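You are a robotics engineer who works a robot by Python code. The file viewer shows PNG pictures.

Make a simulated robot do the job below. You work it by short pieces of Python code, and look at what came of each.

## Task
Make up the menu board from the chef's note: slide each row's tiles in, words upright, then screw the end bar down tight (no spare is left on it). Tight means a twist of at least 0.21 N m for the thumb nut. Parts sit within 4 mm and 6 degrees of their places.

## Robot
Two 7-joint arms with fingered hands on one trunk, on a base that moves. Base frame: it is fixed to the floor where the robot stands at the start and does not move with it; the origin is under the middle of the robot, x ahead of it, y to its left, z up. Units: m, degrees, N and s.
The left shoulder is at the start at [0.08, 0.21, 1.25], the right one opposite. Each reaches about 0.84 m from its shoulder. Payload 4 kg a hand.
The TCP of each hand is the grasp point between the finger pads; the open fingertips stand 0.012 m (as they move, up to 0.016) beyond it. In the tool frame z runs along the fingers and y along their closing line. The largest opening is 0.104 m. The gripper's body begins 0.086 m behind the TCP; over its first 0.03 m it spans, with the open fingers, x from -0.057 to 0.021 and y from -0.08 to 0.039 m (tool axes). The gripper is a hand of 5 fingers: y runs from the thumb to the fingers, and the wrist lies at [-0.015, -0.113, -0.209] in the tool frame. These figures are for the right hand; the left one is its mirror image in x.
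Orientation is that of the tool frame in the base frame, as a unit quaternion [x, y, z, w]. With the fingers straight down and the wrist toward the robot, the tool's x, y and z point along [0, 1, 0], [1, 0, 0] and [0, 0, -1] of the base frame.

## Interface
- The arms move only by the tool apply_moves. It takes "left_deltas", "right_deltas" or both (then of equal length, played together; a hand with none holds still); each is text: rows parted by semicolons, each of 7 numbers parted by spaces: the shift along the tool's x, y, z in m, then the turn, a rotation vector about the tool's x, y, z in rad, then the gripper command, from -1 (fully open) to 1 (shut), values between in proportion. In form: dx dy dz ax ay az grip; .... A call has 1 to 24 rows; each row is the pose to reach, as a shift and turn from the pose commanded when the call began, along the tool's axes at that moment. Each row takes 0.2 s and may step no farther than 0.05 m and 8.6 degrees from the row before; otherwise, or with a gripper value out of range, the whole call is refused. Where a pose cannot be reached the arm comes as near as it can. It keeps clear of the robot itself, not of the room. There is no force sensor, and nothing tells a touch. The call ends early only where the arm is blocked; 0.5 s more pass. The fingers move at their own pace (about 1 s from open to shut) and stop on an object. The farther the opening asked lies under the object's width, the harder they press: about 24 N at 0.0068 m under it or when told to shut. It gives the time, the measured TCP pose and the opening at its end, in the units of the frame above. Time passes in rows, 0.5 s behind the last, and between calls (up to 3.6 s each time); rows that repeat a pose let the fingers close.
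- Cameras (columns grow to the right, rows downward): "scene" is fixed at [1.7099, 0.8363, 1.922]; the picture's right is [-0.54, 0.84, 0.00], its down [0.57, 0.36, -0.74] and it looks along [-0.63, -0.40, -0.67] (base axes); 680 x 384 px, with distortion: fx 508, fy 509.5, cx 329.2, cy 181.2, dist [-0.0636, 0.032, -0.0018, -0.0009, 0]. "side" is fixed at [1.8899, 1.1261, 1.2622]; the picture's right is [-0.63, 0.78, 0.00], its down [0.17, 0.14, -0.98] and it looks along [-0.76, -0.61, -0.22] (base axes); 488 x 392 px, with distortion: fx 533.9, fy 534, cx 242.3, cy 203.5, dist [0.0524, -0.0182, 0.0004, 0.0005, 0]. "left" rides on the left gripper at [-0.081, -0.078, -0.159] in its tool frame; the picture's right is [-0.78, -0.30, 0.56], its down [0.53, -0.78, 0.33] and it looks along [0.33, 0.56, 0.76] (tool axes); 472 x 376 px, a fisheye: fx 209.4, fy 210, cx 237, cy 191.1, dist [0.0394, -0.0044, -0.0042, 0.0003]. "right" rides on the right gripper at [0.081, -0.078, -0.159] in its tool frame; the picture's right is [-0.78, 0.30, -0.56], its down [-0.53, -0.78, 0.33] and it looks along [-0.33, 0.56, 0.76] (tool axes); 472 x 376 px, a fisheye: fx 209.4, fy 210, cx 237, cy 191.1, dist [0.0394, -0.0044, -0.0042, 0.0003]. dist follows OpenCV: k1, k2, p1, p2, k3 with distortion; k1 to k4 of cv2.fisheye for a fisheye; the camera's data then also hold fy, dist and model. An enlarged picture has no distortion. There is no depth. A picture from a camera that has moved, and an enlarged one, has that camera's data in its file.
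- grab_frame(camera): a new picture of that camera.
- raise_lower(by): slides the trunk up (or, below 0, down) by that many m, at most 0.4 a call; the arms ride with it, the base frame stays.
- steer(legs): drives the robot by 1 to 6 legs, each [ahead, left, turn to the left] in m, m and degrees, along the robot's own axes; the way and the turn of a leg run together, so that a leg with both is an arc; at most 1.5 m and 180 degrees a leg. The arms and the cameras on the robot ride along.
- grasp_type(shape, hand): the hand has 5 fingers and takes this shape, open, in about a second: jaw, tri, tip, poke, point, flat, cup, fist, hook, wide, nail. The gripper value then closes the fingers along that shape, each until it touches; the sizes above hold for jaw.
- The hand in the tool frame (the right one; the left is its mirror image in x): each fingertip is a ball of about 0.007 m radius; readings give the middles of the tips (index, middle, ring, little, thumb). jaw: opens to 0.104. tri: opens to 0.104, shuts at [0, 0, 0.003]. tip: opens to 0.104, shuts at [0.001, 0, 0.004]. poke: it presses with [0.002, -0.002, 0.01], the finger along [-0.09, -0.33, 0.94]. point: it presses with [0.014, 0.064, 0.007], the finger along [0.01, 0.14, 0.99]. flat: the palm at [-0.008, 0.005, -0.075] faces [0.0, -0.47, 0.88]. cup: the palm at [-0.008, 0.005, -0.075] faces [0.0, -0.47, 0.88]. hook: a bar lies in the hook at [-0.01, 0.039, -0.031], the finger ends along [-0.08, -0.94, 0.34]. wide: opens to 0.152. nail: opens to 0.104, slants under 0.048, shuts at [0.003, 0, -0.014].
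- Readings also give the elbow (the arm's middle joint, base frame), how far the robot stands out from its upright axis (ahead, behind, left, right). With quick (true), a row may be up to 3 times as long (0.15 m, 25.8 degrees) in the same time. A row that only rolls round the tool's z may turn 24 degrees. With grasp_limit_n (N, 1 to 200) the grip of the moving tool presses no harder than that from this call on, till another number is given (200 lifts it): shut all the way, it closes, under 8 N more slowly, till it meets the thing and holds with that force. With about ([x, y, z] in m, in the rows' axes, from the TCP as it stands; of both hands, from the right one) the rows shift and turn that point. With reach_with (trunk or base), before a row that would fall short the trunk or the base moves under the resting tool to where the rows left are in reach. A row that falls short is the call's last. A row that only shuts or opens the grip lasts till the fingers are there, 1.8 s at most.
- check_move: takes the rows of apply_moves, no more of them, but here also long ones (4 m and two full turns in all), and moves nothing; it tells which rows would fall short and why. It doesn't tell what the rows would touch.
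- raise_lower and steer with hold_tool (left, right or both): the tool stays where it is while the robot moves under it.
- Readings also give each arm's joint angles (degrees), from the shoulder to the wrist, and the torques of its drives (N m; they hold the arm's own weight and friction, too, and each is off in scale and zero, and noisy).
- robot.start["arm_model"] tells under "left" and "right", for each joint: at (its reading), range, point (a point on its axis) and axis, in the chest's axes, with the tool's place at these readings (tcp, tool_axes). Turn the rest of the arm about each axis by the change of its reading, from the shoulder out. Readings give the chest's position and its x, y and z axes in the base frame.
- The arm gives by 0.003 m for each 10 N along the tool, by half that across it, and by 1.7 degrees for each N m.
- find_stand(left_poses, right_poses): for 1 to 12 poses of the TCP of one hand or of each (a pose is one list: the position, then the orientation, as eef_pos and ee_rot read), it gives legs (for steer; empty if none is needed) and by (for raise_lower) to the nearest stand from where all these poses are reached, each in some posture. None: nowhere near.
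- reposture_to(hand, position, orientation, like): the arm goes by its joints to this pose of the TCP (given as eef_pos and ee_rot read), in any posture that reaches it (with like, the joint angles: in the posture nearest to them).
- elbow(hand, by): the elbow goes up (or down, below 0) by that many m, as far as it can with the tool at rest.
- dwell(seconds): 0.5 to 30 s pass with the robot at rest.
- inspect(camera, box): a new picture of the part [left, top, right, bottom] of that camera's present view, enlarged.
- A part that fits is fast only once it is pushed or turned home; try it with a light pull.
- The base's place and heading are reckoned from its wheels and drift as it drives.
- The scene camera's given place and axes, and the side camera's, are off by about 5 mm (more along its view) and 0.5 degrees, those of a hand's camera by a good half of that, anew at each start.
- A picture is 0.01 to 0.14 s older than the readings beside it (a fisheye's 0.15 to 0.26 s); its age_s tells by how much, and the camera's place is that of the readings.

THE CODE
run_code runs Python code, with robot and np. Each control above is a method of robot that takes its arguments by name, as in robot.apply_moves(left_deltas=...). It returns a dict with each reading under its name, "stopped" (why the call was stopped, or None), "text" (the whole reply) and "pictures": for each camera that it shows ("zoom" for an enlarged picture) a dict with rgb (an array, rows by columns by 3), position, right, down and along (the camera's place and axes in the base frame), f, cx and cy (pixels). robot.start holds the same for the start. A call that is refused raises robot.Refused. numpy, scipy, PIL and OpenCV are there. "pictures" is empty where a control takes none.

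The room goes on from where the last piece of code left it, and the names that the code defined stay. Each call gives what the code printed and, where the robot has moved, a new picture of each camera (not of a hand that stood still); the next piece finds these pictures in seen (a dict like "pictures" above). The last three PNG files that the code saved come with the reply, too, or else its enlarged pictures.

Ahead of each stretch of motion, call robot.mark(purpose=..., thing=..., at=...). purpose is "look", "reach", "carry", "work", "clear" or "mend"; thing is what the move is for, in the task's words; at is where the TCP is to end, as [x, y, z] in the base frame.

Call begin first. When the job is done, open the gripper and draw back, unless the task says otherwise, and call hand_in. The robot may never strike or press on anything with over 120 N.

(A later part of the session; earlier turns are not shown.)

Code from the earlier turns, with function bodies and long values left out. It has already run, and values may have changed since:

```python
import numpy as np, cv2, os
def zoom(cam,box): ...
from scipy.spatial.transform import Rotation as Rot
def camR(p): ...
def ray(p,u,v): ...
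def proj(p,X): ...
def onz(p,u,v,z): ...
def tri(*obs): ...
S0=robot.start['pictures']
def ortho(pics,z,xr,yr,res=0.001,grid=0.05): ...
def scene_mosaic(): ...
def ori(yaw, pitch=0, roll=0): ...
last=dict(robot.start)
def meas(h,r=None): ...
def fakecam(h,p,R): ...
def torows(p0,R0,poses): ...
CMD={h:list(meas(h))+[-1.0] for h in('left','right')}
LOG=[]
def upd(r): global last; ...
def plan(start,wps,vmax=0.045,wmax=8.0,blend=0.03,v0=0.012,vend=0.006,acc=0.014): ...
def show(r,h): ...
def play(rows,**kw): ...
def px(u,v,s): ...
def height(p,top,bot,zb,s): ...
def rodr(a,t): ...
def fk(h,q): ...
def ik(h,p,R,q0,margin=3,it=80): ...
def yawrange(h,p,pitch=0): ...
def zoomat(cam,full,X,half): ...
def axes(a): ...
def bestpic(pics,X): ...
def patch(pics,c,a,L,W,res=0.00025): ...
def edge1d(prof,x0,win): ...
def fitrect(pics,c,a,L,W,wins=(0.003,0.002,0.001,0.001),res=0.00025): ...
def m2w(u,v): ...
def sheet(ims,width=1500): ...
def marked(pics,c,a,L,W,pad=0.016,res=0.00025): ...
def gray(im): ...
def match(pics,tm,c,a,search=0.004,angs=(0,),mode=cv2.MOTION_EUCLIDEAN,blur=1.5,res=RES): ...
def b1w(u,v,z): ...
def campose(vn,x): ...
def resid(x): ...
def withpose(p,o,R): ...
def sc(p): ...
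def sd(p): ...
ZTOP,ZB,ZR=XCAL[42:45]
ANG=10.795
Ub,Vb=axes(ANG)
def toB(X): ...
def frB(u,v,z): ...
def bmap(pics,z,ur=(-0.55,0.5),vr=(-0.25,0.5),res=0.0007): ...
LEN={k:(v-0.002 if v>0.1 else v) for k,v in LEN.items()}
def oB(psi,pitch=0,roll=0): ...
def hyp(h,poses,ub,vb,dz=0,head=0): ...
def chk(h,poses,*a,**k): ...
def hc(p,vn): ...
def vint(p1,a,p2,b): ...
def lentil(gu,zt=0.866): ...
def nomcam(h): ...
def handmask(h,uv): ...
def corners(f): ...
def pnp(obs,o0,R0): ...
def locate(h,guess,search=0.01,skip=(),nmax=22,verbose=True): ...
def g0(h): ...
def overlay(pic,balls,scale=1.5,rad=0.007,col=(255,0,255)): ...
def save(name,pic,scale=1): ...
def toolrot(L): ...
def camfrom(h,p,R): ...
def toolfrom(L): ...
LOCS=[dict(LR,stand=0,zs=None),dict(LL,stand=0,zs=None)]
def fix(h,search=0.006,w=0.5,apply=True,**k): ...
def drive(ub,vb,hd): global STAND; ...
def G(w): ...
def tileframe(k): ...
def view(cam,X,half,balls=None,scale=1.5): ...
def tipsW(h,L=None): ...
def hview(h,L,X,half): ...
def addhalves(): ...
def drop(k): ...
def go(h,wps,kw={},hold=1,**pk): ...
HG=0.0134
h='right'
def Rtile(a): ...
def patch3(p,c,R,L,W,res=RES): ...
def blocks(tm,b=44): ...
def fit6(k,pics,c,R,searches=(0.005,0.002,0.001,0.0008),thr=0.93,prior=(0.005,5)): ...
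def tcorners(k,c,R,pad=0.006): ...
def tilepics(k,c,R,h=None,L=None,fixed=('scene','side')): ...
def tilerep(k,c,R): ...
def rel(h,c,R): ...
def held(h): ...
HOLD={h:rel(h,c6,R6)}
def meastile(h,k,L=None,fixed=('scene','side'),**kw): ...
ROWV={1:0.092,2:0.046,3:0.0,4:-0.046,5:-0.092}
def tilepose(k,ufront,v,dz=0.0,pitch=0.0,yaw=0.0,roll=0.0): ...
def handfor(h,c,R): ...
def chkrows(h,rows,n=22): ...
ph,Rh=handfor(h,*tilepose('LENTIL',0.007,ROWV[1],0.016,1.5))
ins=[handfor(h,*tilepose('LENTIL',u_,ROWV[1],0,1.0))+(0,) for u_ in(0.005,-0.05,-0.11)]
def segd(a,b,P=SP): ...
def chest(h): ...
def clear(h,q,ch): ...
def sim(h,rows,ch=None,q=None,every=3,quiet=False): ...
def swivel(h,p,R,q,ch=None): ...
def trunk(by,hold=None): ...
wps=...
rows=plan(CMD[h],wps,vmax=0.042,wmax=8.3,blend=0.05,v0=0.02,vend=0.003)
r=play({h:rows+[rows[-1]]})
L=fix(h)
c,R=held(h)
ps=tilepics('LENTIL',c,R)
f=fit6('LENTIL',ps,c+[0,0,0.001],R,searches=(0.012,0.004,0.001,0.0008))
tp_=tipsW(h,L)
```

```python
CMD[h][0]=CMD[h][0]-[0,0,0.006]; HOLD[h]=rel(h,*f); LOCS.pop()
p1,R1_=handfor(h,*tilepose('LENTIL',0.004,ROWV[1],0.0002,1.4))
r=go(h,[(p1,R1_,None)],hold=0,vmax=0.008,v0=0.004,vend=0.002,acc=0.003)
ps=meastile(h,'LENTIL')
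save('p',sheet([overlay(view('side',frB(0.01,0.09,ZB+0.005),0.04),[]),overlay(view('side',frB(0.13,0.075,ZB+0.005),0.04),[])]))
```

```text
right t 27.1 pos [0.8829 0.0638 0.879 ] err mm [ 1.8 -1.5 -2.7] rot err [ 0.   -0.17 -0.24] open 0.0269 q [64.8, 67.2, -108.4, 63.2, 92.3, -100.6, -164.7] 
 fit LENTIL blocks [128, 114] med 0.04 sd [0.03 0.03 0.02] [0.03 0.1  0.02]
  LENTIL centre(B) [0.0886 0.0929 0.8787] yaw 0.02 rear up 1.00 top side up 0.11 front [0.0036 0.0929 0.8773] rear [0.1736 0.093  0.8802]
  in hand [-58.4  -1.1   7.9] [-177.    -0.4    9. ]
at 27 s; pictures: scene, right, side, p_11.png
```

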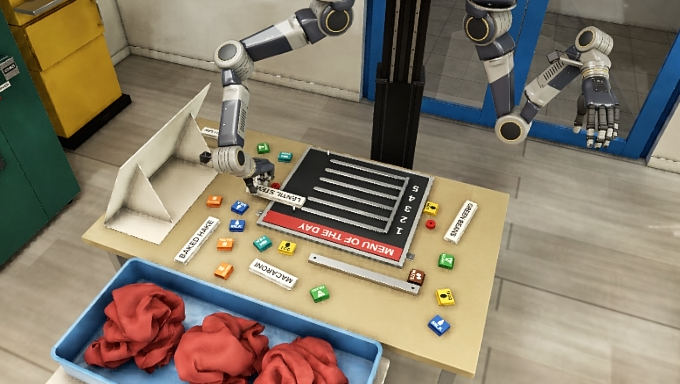

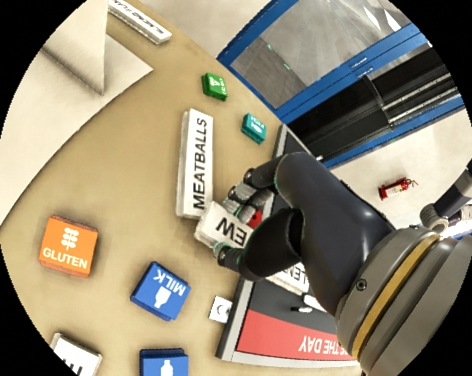

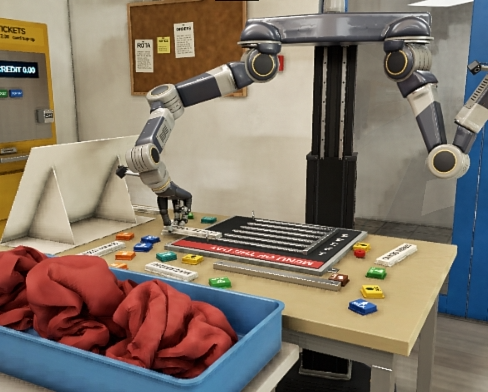

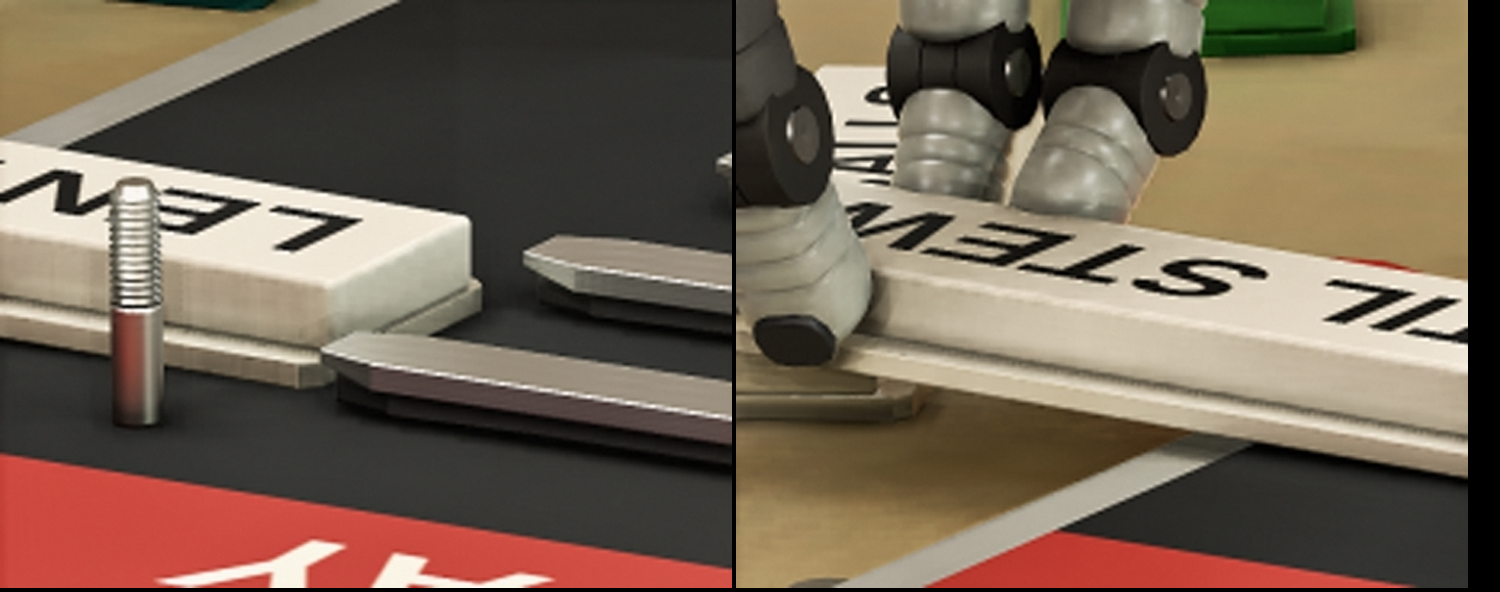

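```python
robot.mark(purpose='work',thing='slide LENTIL STEW into row 1',at=[float(v) for v in frB(0.033,0.092,ZB+HG)])
wps=[handfor(h,*tilepose('LENTIL',-0.006,0.092,0.0006,1.15))+(None,0.005),handfor(h,*tilepose('LENTIL',-0.058,0.092,0.0006,1.1))+(None,0.012),handfor(h,*tilepose('LENTIL',-0.075,0.092,0.0007,0.3))+(None,0.012),handfor(h,*tilepose('LENTIL',-0.108,0.092,0.0007,0.0))+(None,0.012)]
print(toB(wps[-1][0]))
r=go(h,wps,hold=0,v0=0.003,vend=0.003,acc=0.003,blend=0.005); print(r['right_joint torques'],r['right_fingertips'])
ps=meastile(h,'LENTIL')
save('p',sheet([overlay(view('side',frB(0.03,0.09,ZB+0.012),0.055),[]),overlay(view('scene',frB(0.0,0.08,ZB),0.14),[])]))
```

```text
[0.0359 0.0914 0.879 ]
right t 30.4 pos [0.8606 0.1719 0.8785] err mm [ 1.3 -2.8 -0.5] rot err [ 0.31 -0.01 -0.39] open 0.0269 q [54.4, 63.4, -105.0, 68.0, 95.3, -98.2, -150.2] 
[0.01, 11.8, 4.03, 2.63, 0.71, -0.67, 0.03] [[0.0092, 0.0197, 0.0041], [-0.0099, 0.0196, 0.0036], [-0.0257, -0.0043, -0.0647], [-0.037, -0.0066, -0.0697], [-0.0006, -0.0207, 0.0024]]
 fit LENTIL blocks [126, 123] med 0.03 sd [0.03 0.02 0.02] [0.03 0.1  0.03]
  LENTIL centre(B) [-0.023   0.0912  0.8775] yaw 0.01 rear up 0.05 top side up 0.07 front [-0.108   0.0912  0.8774] rear [0.062  0.0912 0.8776]
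  in hand [-58.4  -0.3   7.5] [-176.9   -0.4    9.1]
at 30 s; pictures: scene, right, side, p_12.png
```

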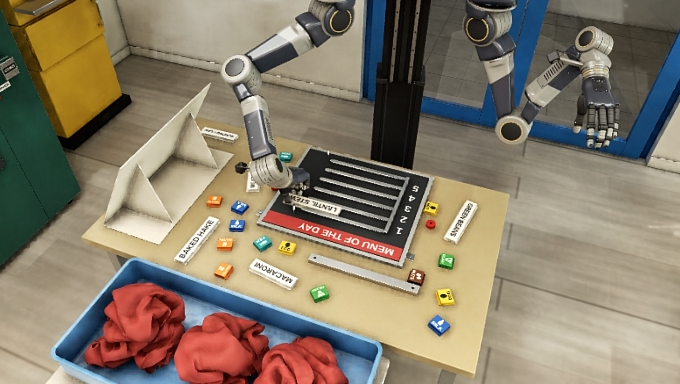

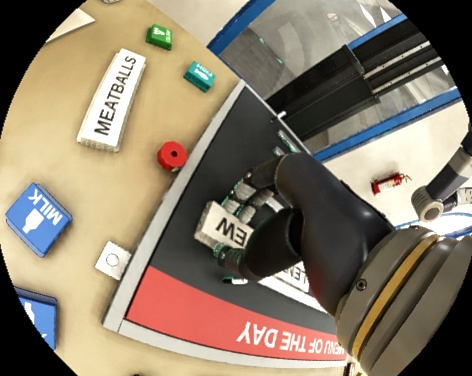

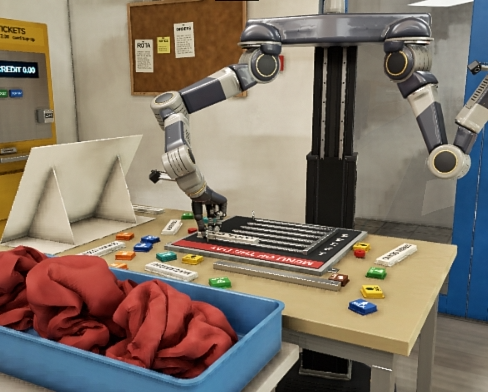

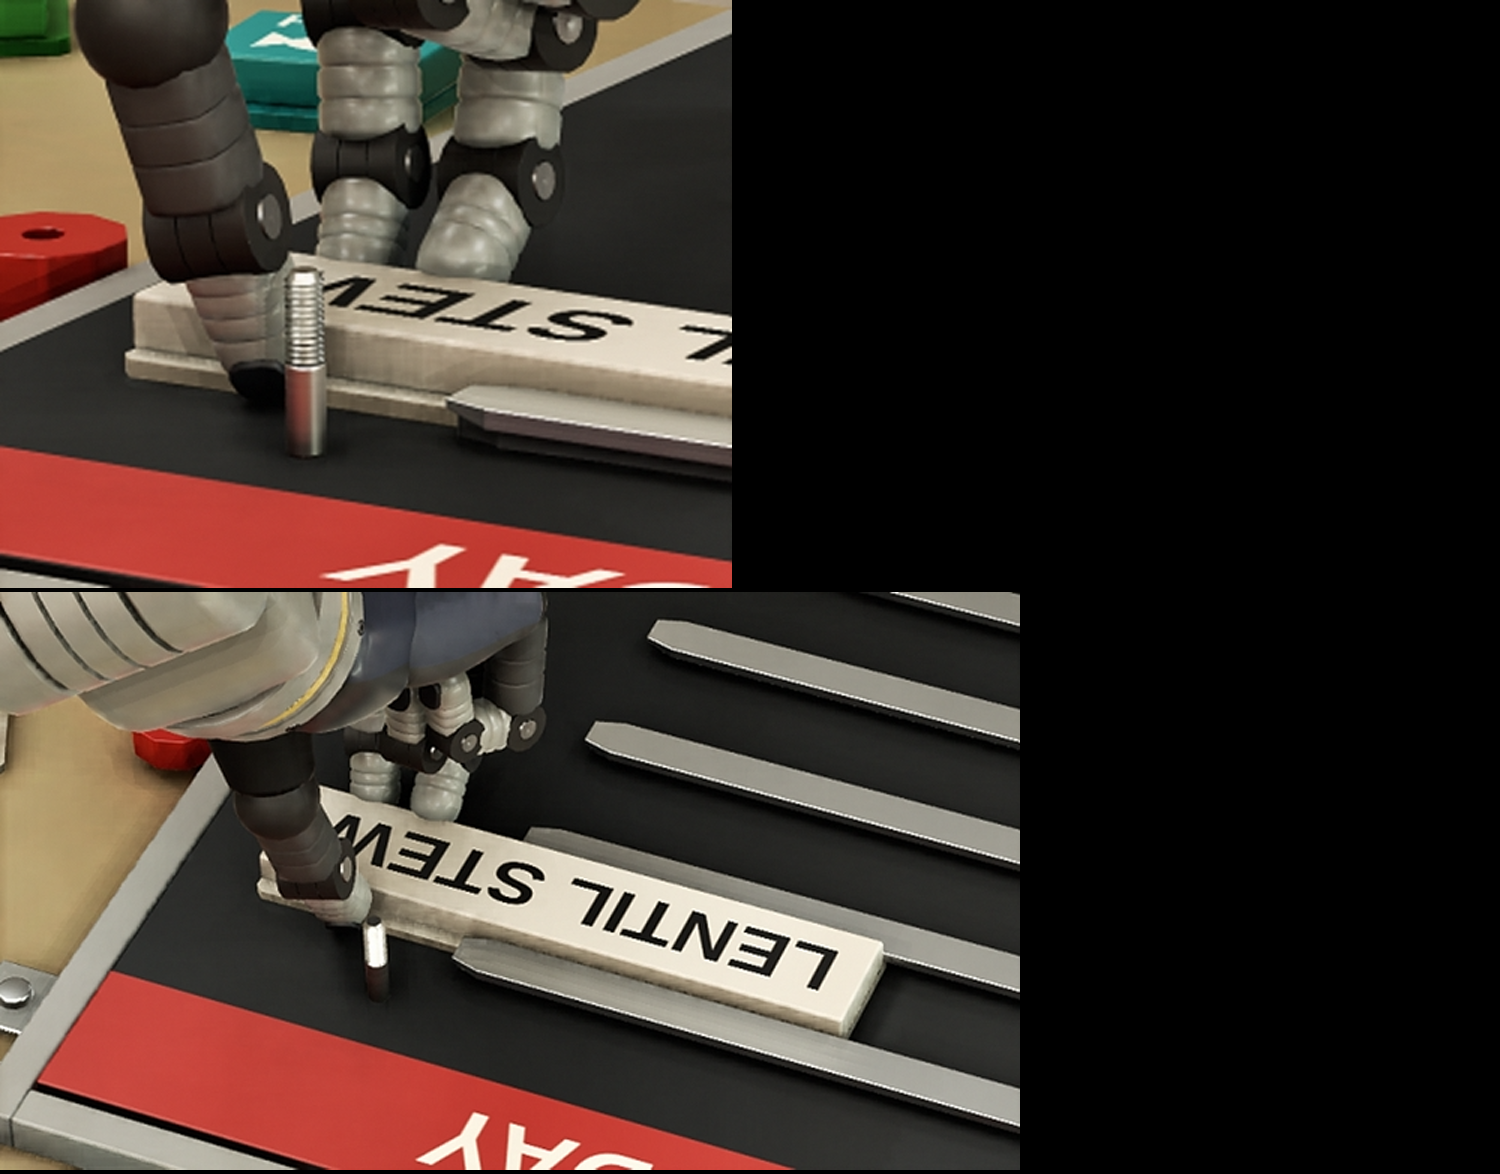

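```python
HT=0.012; ZT=ZTOP-HT; HG=0.0136
def tilepose(k,ufront,v,dz=0.0,pitch=0.0,yaw=0.0,roll=0.0):
    R=Rtile(ANG+yaw)*Rot.from_euler('y',-pitch,degrees=True)*Rot.from_euler('x',roll,degrees=True)
    return frB(ufront,v,ZB+HT+dz)+R.apply([LEN[k]/2,0,0]),R
def mark(purpose,thing,p): robot.mark(purpose=purpose,thing=thing,at=[round(float(v),4) for v in p])
def release(h,w,up=0.045):
    p,R,g=CMD[h]; mark('clear',CUR,p+[0,0,up]); rows=[(p,R,G(w))]
    return play({h:rows+plan((p,R,G(w)),[(p+[0,0,up],R,None)],v0=0.006,vend=0.02)})
CUR='LENTIL STEW tile'
r=release(h,0.044)
k='CELb'; c,a,u,v=tileframe(k); gp=np.r_[c[:2],ZT+HG]; Rg=ori(a)
wps=[(frB(-0.03,0.19,0.965),oB(125),None),(gp+[0,0,0.07],Rg,None),(gp+[0,0,0.028],Rg,None,0.02)]
rows=plan(CMD[h],wps,vmax=0.045,wmax=8.3,blend=0.05,v0=0.03,vend=0.003); print(len(rows),chkrows(h,rows+[(gp,Rg,0)]))
o=sim(h,rows,every=5)
```

```text
right t 32.5 pos [0.8617 0.1716 0.9237] err mm [ 2.4 -3.1 -0.3] rot err [ 0.32 -0.17 -0.33] open 0.0438 q [56.6, 68.0, -102.7, 74.3, 98.7, -102.0, -146.4] 
20 every row is in reach
0 True clear 0.103 elbow [ 0.23 -0.    1.21] [  55.   68. -101.   71.  101. -102. -142.]
5 True clear 0.115 elbow [0.21 0.01 1.21] [  51.   69.  -91.   64.  108.  -91. -108.]
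10 True clear 0.131 elbow [0.19 0.03 1.2 ] [ 46.  67. -88.  59. 105. -67. -74.]
15 True clear 0.182 elbow [0.14 0.06 1.22] [ 33.  70. -93.  53.  91. -41. -25.]
19 True clear 0.204 elbow [0.11 0.06 1.2 ] [ 27.  66. -94.  44.  88. -34. -19.]
at 32 s; pictures: scene, right, side
```

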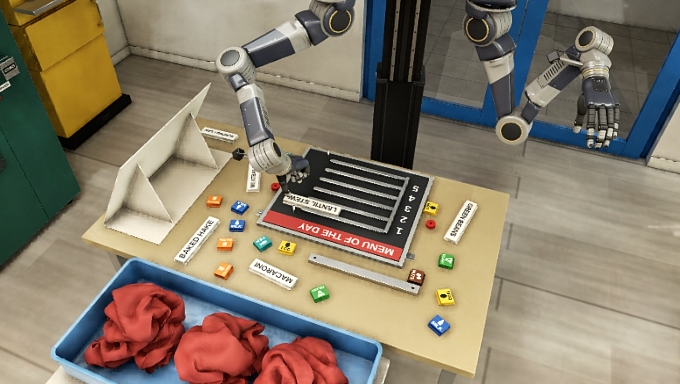

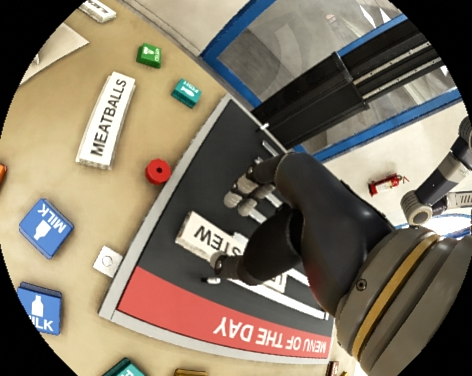

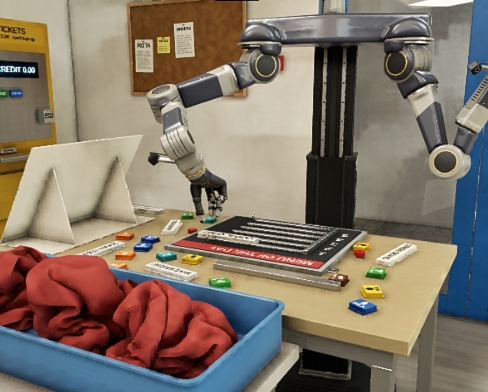

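```python
CUR='CELERY tile'; mark('reach',CUR,gp)
r=play({h:rows+[rows[-1]]*3}); print(toB(r['right_elbow']))
L=fix(h,apply=False); tp_=tipsW(h,L)
save('p',sheet([overlay(view('side',L['p'],0.05),tp_),overlay(hview(h,L,L['p'],45),tp_)]))
```

```text
right t 37.1 pos [1.0878 0.4087 0.8925] err mm [ 1.8 -4.7 -0.5] rot err [ 0.21  0.3  -0.36] open 0.0437 q [27.6, 65.3, -92.6, 44.4, 85.8, -34.9, -18.5] 
[0.1169 0.0632 1.1955]
right n 7 rms 0.22 worst holeA 0.51 sd mm [0.63 0.39 0.32]
 TCP(B) [-0.156   0.3573  0.8941] minus cmd (u,v,z mm) [ 0.  -1.5  1.1] rot [-0.44  0.18 -0.03]
at 37 s; pictures: scene, right, side, p_13.png
```

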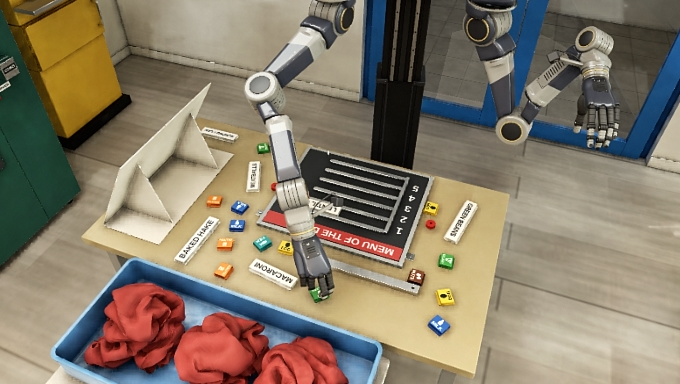

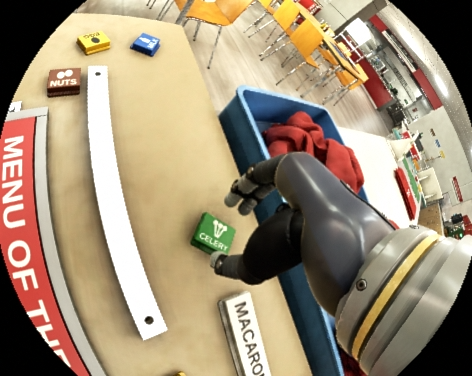

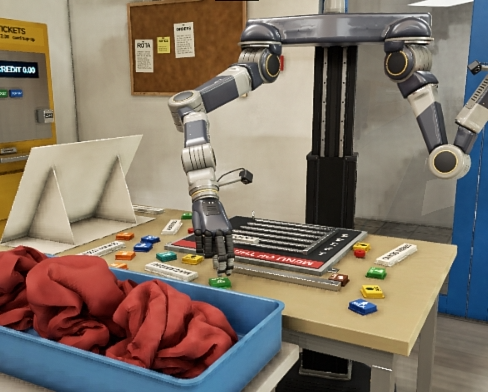

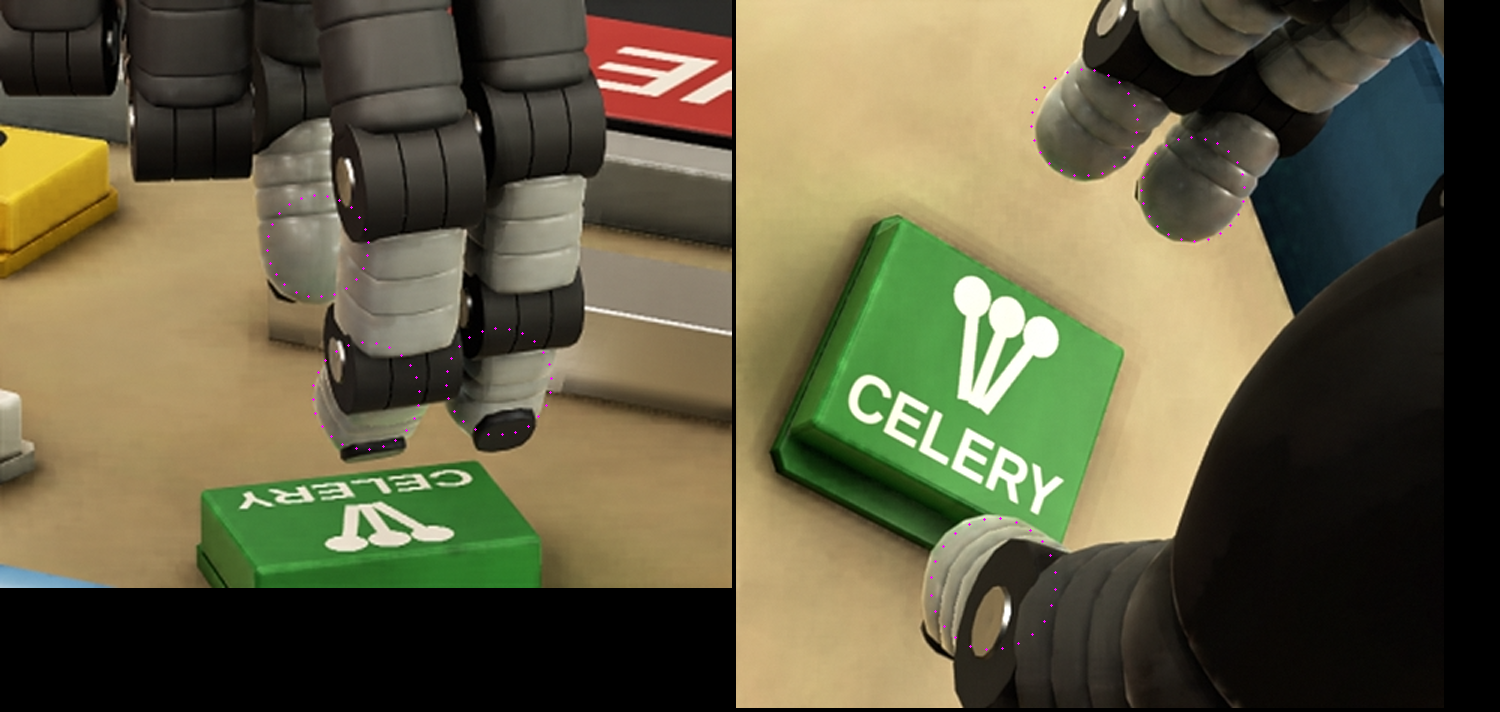

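```python
def applyfix(h,L,w=0.5):
    dr=(L['Rt']*CMD[h][1].inv()).as_rotvec(); CMD[h][0]=L['p']; CMD[h][1]=Rot.from_rotvec(dr*w)*CMD[h][1]
applyfix(h,L)
def grasp(h,p,R,w,force,vmax=0.014):
    rows=plan(CMD[h],[(p,R,None)],vmax=vmax,vend=0.002,acc=0.008)
    r=play({h:rows+[(p,R,G(w))]},grasp_limit_n=force); print(r[h+'_fingertips'][:2],r[h+'_fingertips'][4]); return r
gp=np.r_[(c+u*0.003)[:2],ZT+HG]
r=grasp(h,gp,Rg,0.022,12); drop(k)
HOLD[h]=rel(h,c,Rtile(a)); ps=meastile(h,k,searches=(0.003,0.001,0.0008))
ph,Rh=handfor(h,*tilepose(k,0.068,ROWV[1],0.012))
wps=[(gp+[0,0,0.07],None,None),(ph+[0,0,0.045],Rh,None),(ph,Rh,None,0.018)]
rows=plan(CMD[h],wps,blend=0.04,v0=0.008,vend=0.003); print(len(rows),chkrows(h,rows))
o=sim(h,rows,every=3)
```

```text
right t 39.3 pos [1.0942 0.409  0.8641] err mm [ 5.7 -2.7 -0.9] rot err [ 0.04 -0.25 -0.39] open 0.0274 q [24.3, 62.4, -91.2, 37.2, 89.5, -32.2, -25.5] 
[[0.0084, 0.0203, 0.004], [-0.0082, 0.0208, 0.0044]] [-0.0004, -0.0215, 0.0032]
fit6: too few [0, 1]
15 every row is in reach
0 True clear 0.210 elbow [0.1  0.06 1.19] [ 25.  64. -92.  39.  89. -34. -24.]
3 True clear 0.158 elbow [0.17 0.05 1.23] [  41.   72. -102.   66.   74.  -36.    6.]
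6 True clear 0.087 elbow [ 0.26 -0.04  1.22] [  65.   70. -110.   96.   42.  -42.   42.]
9 True clear 0.095 elbow [ 0.31 -0.17  1.21] [  94.   67. -121.  115.   25.  -49.   54.]
12 True clear 0.115 elbow [ 0.31 -0.22  1.22] [ 104.   69. -130.  118.   15.  -46.   63.]
14 True clear 0.111 elbow [ 0.31 -0.22  1.21] [ 104.   66. -133.  114.   10.  -43.   65.]
at 39 s; pictures: scene, right, side, 258_zoom.png, 259_zoom.png
```

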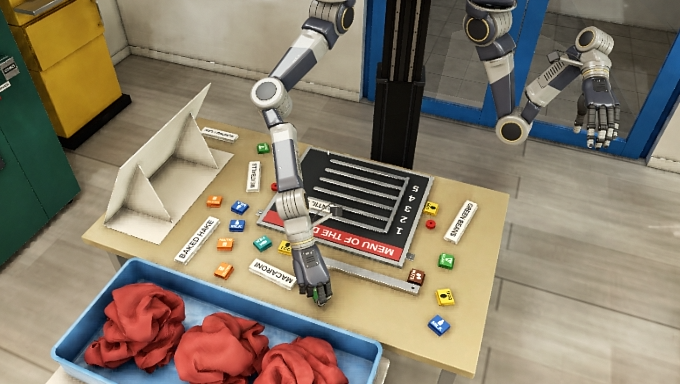

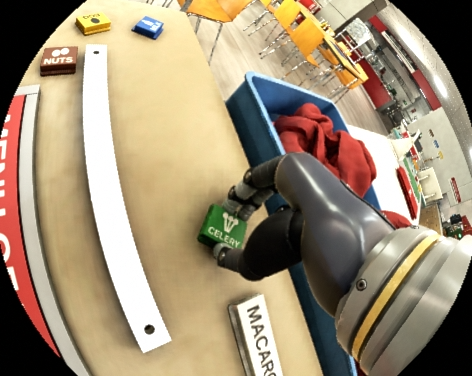

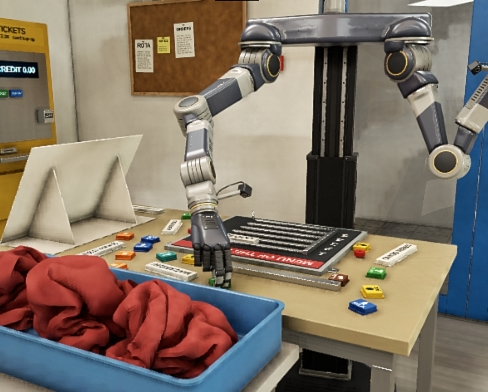

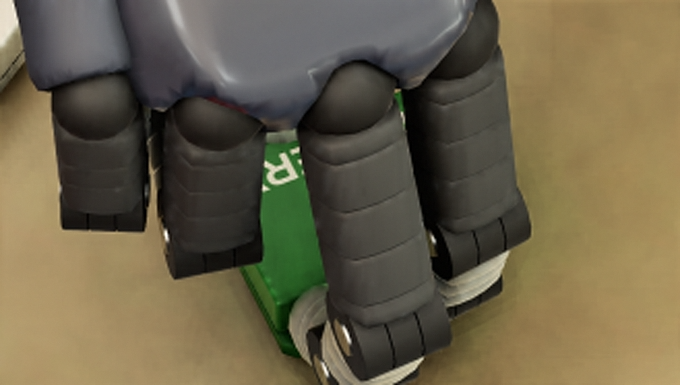

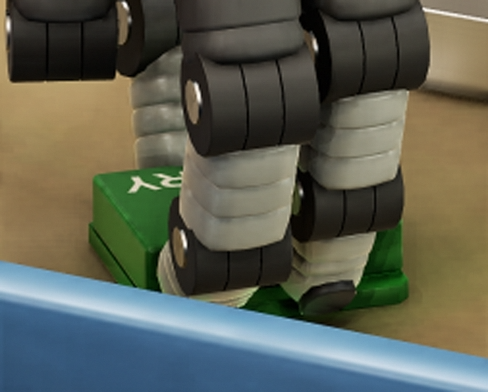

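```python
def inhand(h,k,searches=(0.004,0.002,0.001,0.0008),prior=(0.003,4)):
    full=robot.grab_frame(camera=h)['pictures'][h]; o,R=camfrom(h,*CMD[h][:2]); Lf=dict(full=withpose(full,o,R),o=o,R=R)
    c,Rt=held(h); ps=tilepics(k,c,Rt,h,Lf,()); f=fit6(k,ps,c,Rt,searches=searches,prior=prior)
    if f is None: return ps
    HOLD[h]=rel(h,*f); tilerep(k,*f); print('  in hand',(HOLD[h][0]*1000).round(1)); return ps
ps=inhand(h,k)
mark('carry',CUR,ph)
ph,Rh=handfor(h,*tilepose(k,0.068,ROWV[1],0.010))
wps=[(gp+[0,0,0.07],None,None),(ph+[0,0,0.045],Rh,None),(ph,Rh,None,0.018)]
r=go(h,wps,hold=3,blend=0.04,v0=0.008,vend=0.003); print(toB(r['right_elbow']))
L=fix(h); ps=inhand(h,k)
save('p',sheet([overlay(view('side',frB(0.07,0.09,ZB+0.012),0.055),tipsW(h)),overlay(ps[0],[])]))
```

```text
fit CELb blocks [22] med 0.03 sd [0.47 0.1  0.71] [0.59 0.61 0.27]
  CELb centre(B) [-0.1556  0.3586  0.8626] yaw 46.11 rear up 0.12 top side up -1.23 front [-0.1694  0.3442  0.8625] rear [-0.1417  0.373   0.8626]
  in hand [ 2.8 -0.5  2.4]
right t 43.0 pos [0.8735 0.1176 0.8877] err mm [ 3.  -3.3 -2.1] rot err [-0.07 -0.09 -0.3 ] open 0.0268 q [101.6, 68.1, -136.9, 113.6, 3.1, -42.7, 75.6] 
[ 0.3136 -0.2031  1.2253]
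right n 11 rms 0.16 worst holeB 0.42 sd mm [0.28 0.25 0.45]
 TCP(B) [0.0919 0.0928 0.8886] minus cmd (u,v,z mm) [ 1.   0.4 -1.2] rot [-0.01 -0.11  0.06]
 fit CELb blocks [20] med 0.02 sd [0.46 0.3  0.8 ] [0.59 0.64 0.26]
  CELb centre(B) [0.0888 0.092  0.886 ] yaw 0.25 rear up -0.01 top side up -0.09 front [0.0688 0.0919 0.886 ] rear [0.1088 0.0921 0.886 ]
  in hand [ 3.  -0.9  2.6]
at 43 s; pictures: scene, right, side, p_14.png
```

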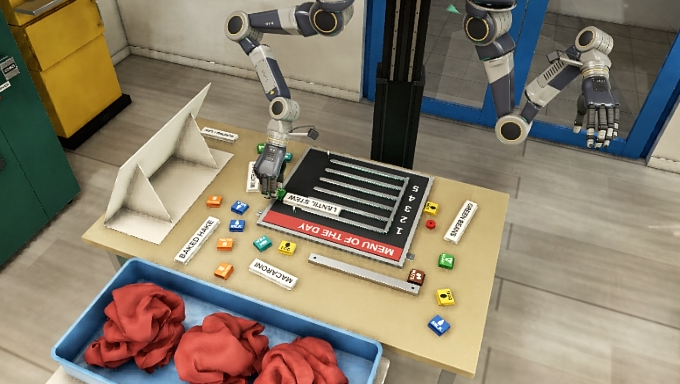

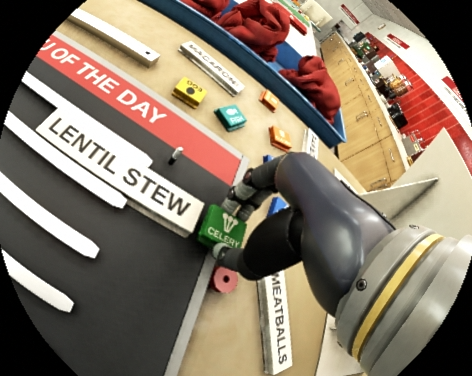

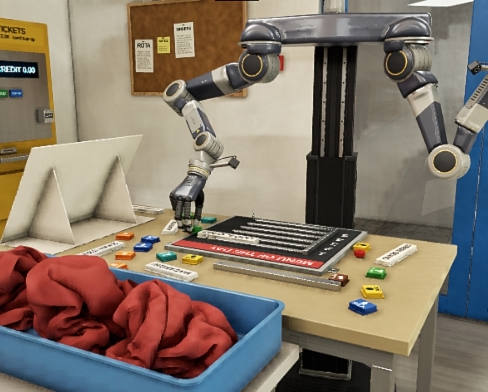

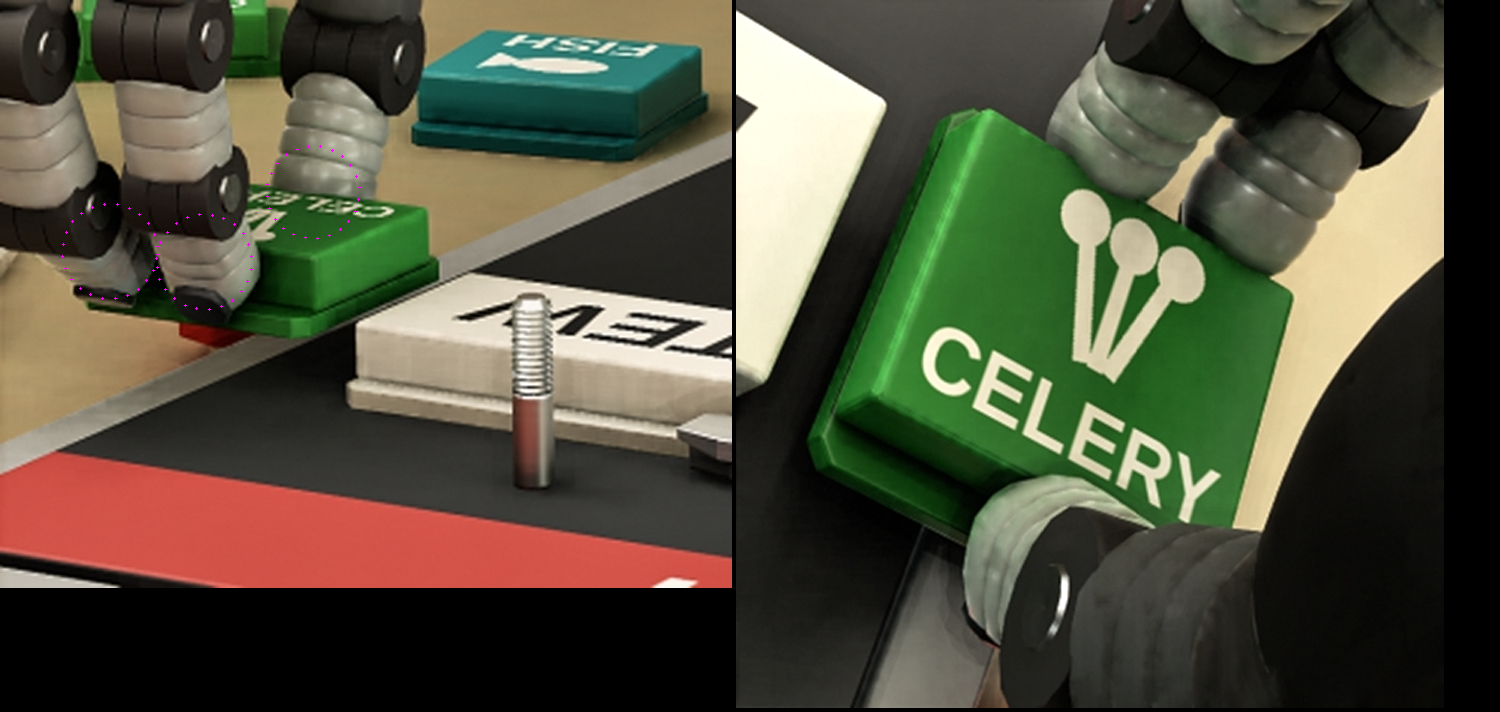

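```python
def slide(h,k,row,u0,u1,dz=0.0002,dz0=None,speed=0.011):
    v=ROWV[row]; dz0=dz+0.0006 if dz0 is None else dz0
    wps=[handfor(h,*tilepose(k,u0,v,dz0))+(None,0.007),handfor(h,*tilepose(k,max(u1+0.004,min(u0-0.008,0.05)),v,dz))+(None,0.007),handfor(h,*tilepose(k,u1,v,dz))+(None,speed)]
    mark('work','slide %s into row %d'%(CUR,row),wps[-1][0])
    return go(h,wps,hold=0,v0=0.004,vend=0.003,acc=0.003,blend=0.002)
def rowview(row,u0=-0.26,u1=0.12):
    X=np.array([frB(u0,ROWV[row]+s,ZB+HT) for s in(-0.03,0.03)]+[frB(u1,ROWV[row]+s,ZB+HT) for s in(-0.03,0.03)])
    z_=sc(zoomat('scene',sc(S0['scene']),X,20)); return bmap([z_],ZB+HT,(u0,u1),(ROWV[row]-0.04,ROWV[row]+0.04),0.00031)
r=slide(h,k,1,0.067,0.018)
ps=inhand(h,k)
save('p',sheet([overlay(view('side',frB(0.03,0.09,ZB+0.012),0.055),tipsW(h)),overlay(ps[0],[])]))
```

```text
right t 45.0 pos [0.8623 0.1678 0.8798] err mm [ 0.7 -2.2 -0.4] rot err [ 0.01 -0.31 -0.08] open 0.0268 q [95.0, 61.4, -137.9, 114.8, -2.3, -52.7, 80.7] 
 fit CELb blocks [20] med 0.02 sd [0.46 0.3  0.79] [0.59 0.64 0.26]
  CELb centre(B) [0.0383 0.0921 0.8774] yaw 0.68 rear up -0.06 top side up 0.02 front [0.0183 0.0918 0.8774] rear [0.0583 0.0923 0.8774]
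  in hand [ 2.7 -0.8  2.8]
at 45 s; pictures: scene, right, side, p_15.png
```

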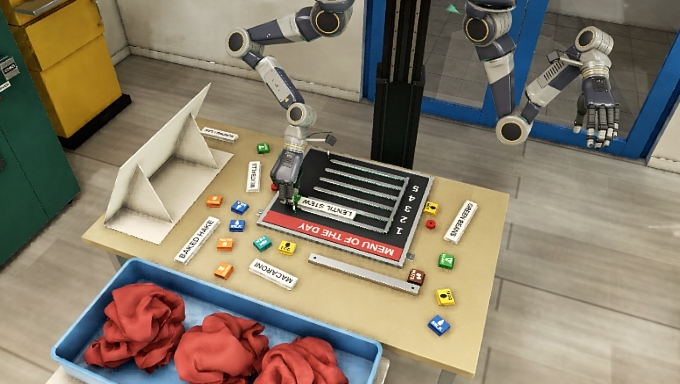

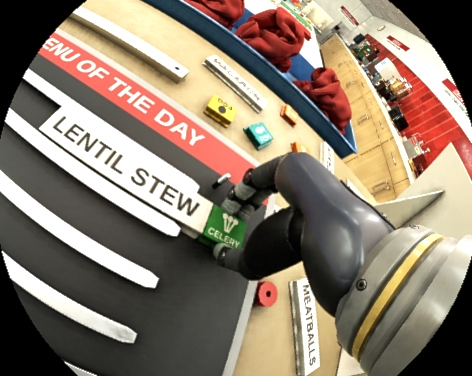

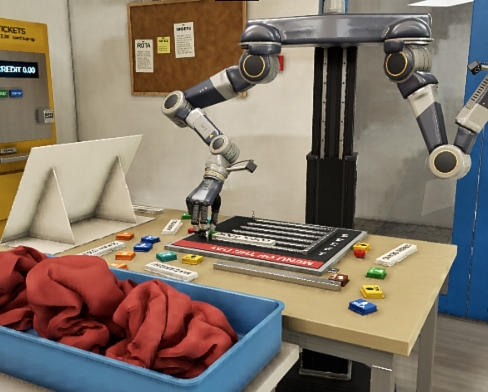

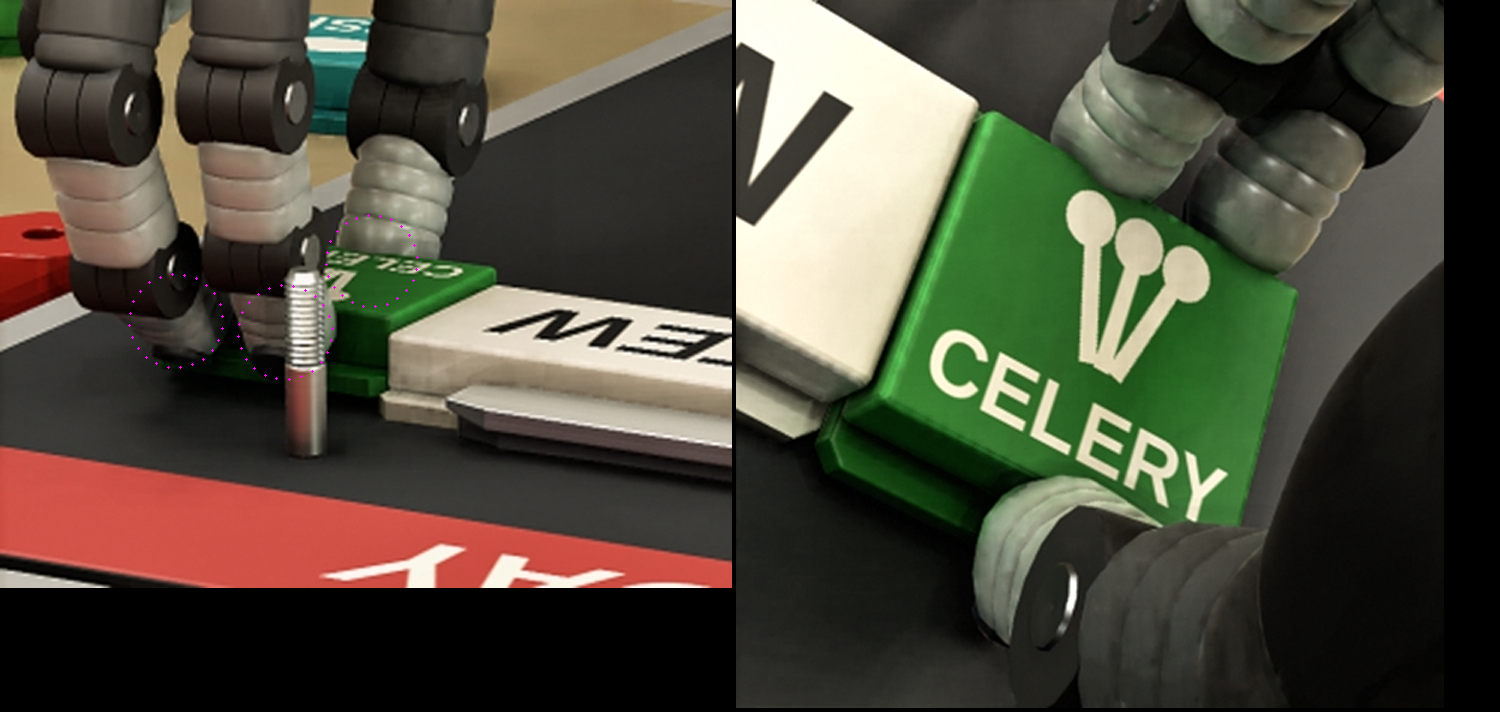

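```python
L=fix(h,apply=False)
c6,R6=held(h); ps=tilepics(k,c6,R6); f=fit6(k,ps,c6+[0,0,0.002],R6,searches=(0.004,0.002,0.001),thr=0.9)
if f: tilerep(k,*f)
for l in LOG[-8:]: print(l['time'],l['chest position'],l['chest axes'][2],l['right_eef_pos'])
```

```text
right n 12 rms 0.18 worst holeB 0.47 sd mm [0.24 0.3  0.36]
 TCP(B) [0.0413 0.0923 0.8818] minus cmd (u,v,z mm) [ 0.3 -0.5  1.7] rot [ 0.3  -0.    0.24]
 fit CELb blocks [7, 7] med 0.05 sd [0.13 0.11 0.16] [0.65 0.58 0.39]
  CELb centre(B) [0.0364 0.0905 0.8794] yaw 0.85 rear up -0.31 top side up 0.65 front [0.0164 0.0902 0.8795] rear [0.0564 0.0908 0.8793]
26.3 [0.4162, 0.2825, 1.3193] [0.002, 0.0006, 1.0] [0.8831, 0.0602, 0.8945]
27.1 [0.4169, 0.283, 1.3235] [0.002, 0.0007, 1.0] [0.8829, 0.0638, 0.879]
30.4 [0.4167, 0.2826, 1.3203] [0.0019, 0.0009, 1.0] [0.8606, 0.1719, 0.8785]
32.5 [0.4165, 0.2826, 1.3199] [0.0017, 0.0009, 1.0] [0.8617, 0.1716, 0.9237]
37.1 [0.4164, 0.2826, 1.3207] [0.0021, 0.0014, 1.0] [1.0878, 0.4087, 0.8925]
39.3 [0.4164, 0.2827, 1.3207] [0.0021, 0.0015, 1.0] [1.0942, 0.409, 0.8641]
43.0 [0.4157, 0.2818, 1.3214] [0.0012, 0.0004, 1.0] [0.8735, 0.1176, 0.8877]
45.0 [0.4146, 0.2813, 1.3202] [0.0013, 0.0006, 1.0] [0.8623, 0.1678, 0.8798]
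at 45 s; pictures: 300_zoom.png, 301_zoom.png, 302_zoom.png
```

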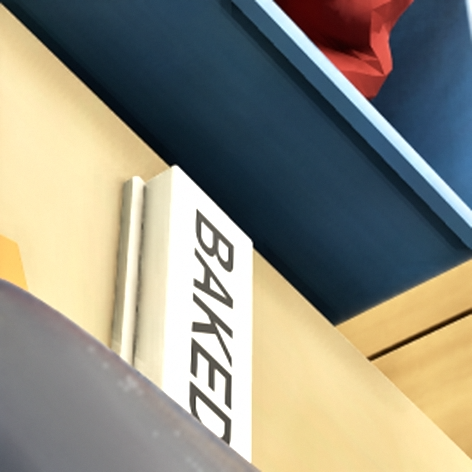

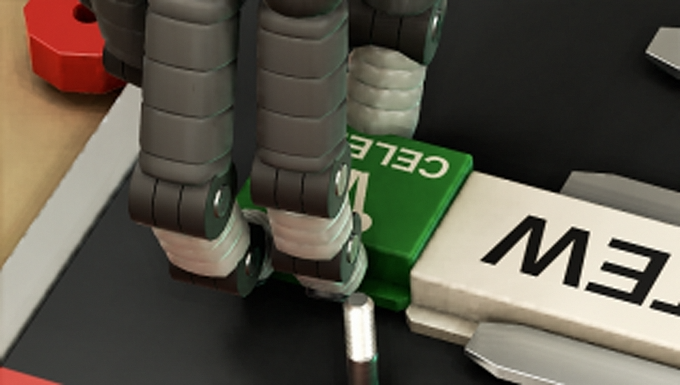

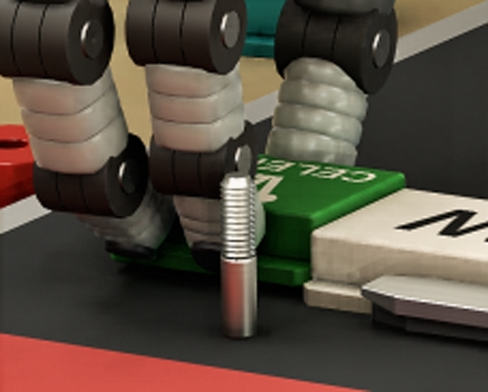

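```python
def leave(h,w,down=0.0,shift=(0,0),up=0.04):
    p,R,g=CMD[h]; rows=[]
    if down or any(shift): p=p-[0,0,down]+Ub*shift[0]+Vb*shift[1]; rows=[(p,R,g)]
    rows+=[(p,R,G(w))]; mark('clear',CUR,p+[0,0,up])
    rows+=plan((p,R,G(w)),[(p+[0,0,up],R,None)],v0=0.006,vend=0.022)
    return play({h:rows})
def reachplan(h,k,dyaw,w,off=0.0,via=(),hz=0.028,top=0.075):
    c,a,u,v=tileframe(k); gp=np.r_[(c+u*off)[:2],ZT+HG]; Rg=ori(a+dyaw)
    wps=[(x_[0],x_[1],G(w)) for x_ in via]+[(gp+[0,0,top],Rg,G(w)),(gp+[0,0,hz],Rg,None,0.02)]
    rows=plan(CMD[h],wps,vmax=0.045,wmax=8.3,blend=0.04,v0=0.025,vend=0.003)
    return rows,gp,Rg
def safe(h,rows,extra=(),lim=0.05):
    t=chkrows(h,list(rows)+list(extra)); o=sim(h,list(rows)+list(extra),quiet=True); d=min(x_[0] for x_ in o); ez=min(x_[1][2] for x_ in o)
    print(len(rows),'rows;',t,'; clear %.3f'%d,'elbow min z %.2f'%ez,'end',o[-1][1].round(2),o[-1][2].round(),all(x_[3] for x_ in o))
    return t.startswith('every') and d>lim and ez>0.98
r=leave(h,0.044,down=0.003,shift=(0,0.0012))
k='GLUa'; CUR='GLUTEN tile'
rows,gp,Rg=reachplan(h,k,90,0.053)
if safe(h,rows,[(gp,Rg,0)]):
    mark('reach',CUR,gp); r=play({h:rows+[rows[-1]]*3}); L=fix(h)
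    ps=tilepics('CELb',*tilepose('CELb',0.017,0.0915)); f=fit6('CELb',ps,*tilepose('CELb',0.017,0.0915))
    if f: tilerep('CELb',*f)
    save('p',sheet([overlay(hview(h,L,L['p'],45),tipsW(h)),overlay(ps[1],[])]))
```

```text
right t 47.2 pos [0.8638 0.1683 0.9153] err mm [ 1.  -1.9 -1.9] rot err [ 0.01 -0.31 -0.24] open 0.0447 q [93.6, 66.0, -133.9, 120.4, 3.5, -56.0, 79.5] 
11 rows; every row is in reach ; clear 0.082 elbow min z 1.22 end [0.2  0.03 1.23] [  47.   70. -113.   45.   68.  -26.   35.] True
right t 50.1 pos [1.1606 0.1612 0.891 ] err mm [-0.2 -4.2 -2. ] rot err [ 0.1  -0.24 -0.08] open 0.052 q [50.6, 72.7, -111.9, 51.2, 64.5, -28.8, 38.0] 
right n 6 rms 0.08 worst GLUa 0.12 sd mm [1.19 0.78 0.32]
 TCP(B) [0.1002 0.3851 0.8935] minus cmd (u,v,z mm) [-1.3 -0.7  0.5] rot [ 0.19 -0.06  0.21]
 fit CELb blocks [22, 6] med 0.01 sd [0.1  0.08 0.11] [0.31 0.3  0.23]
  CELb centre(B) [0.0364 0.0931 0.8773] yaw 1.16 rear up -0.02 top side up -0.00 front [0.0164 0.0927 0.8773] rear [0.0564 0.0935 0.8773]
at 50 s; pictures: scene, right, side, p_16.png
```

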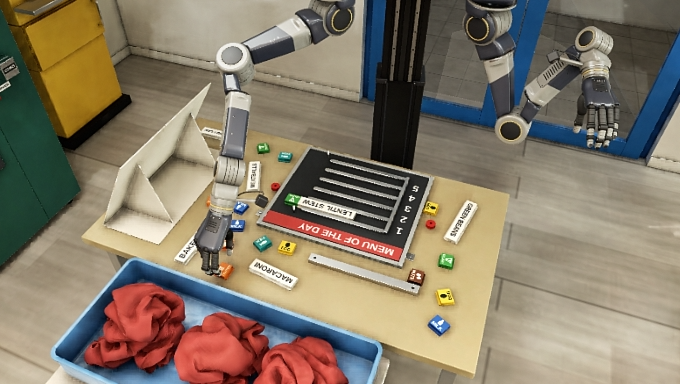

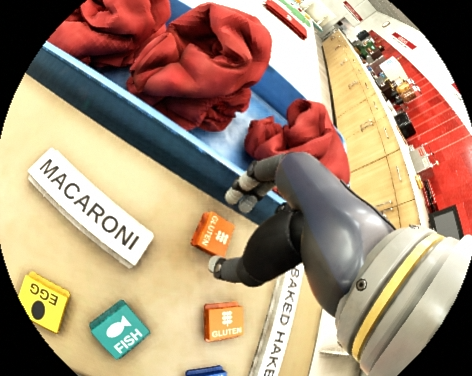

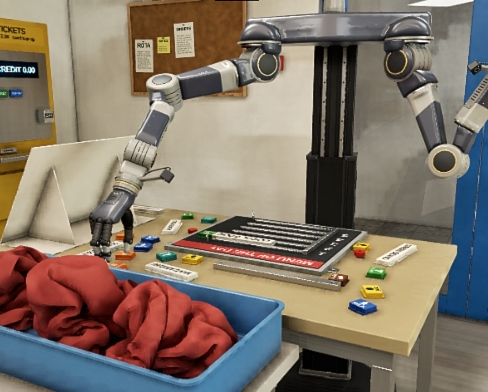

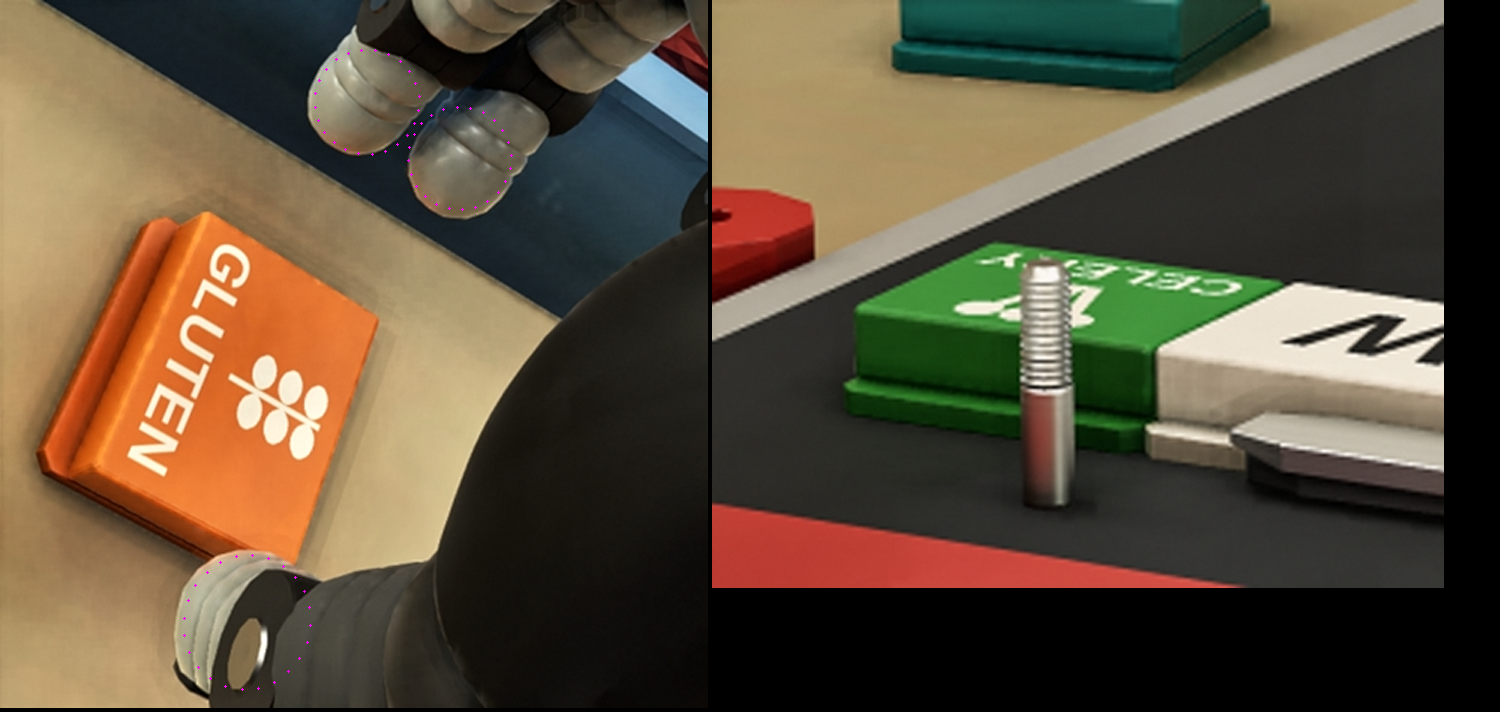

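```python
Lf=L
hp=hview(h,L,[frB(0.1,0.44,0.87),frB(-0.05,0.46,0.89)],50)
ims=[bmap([p_],z,(-0.15,0.05),(0.40,0.52),0.0006) for z in(0.87,0.89) for p_ in(view('scene',frB(-0.05,0.46,0.88),0.16),view('side',frB(-0.05,0.46,0.88),0.16),L['full'])]
save('tray',np.vstack([np.hstack(ims[:3]),np.hstack(ims[3:])]),1.4)
```

```text
at 50 s; pictures: tray_17.png
```

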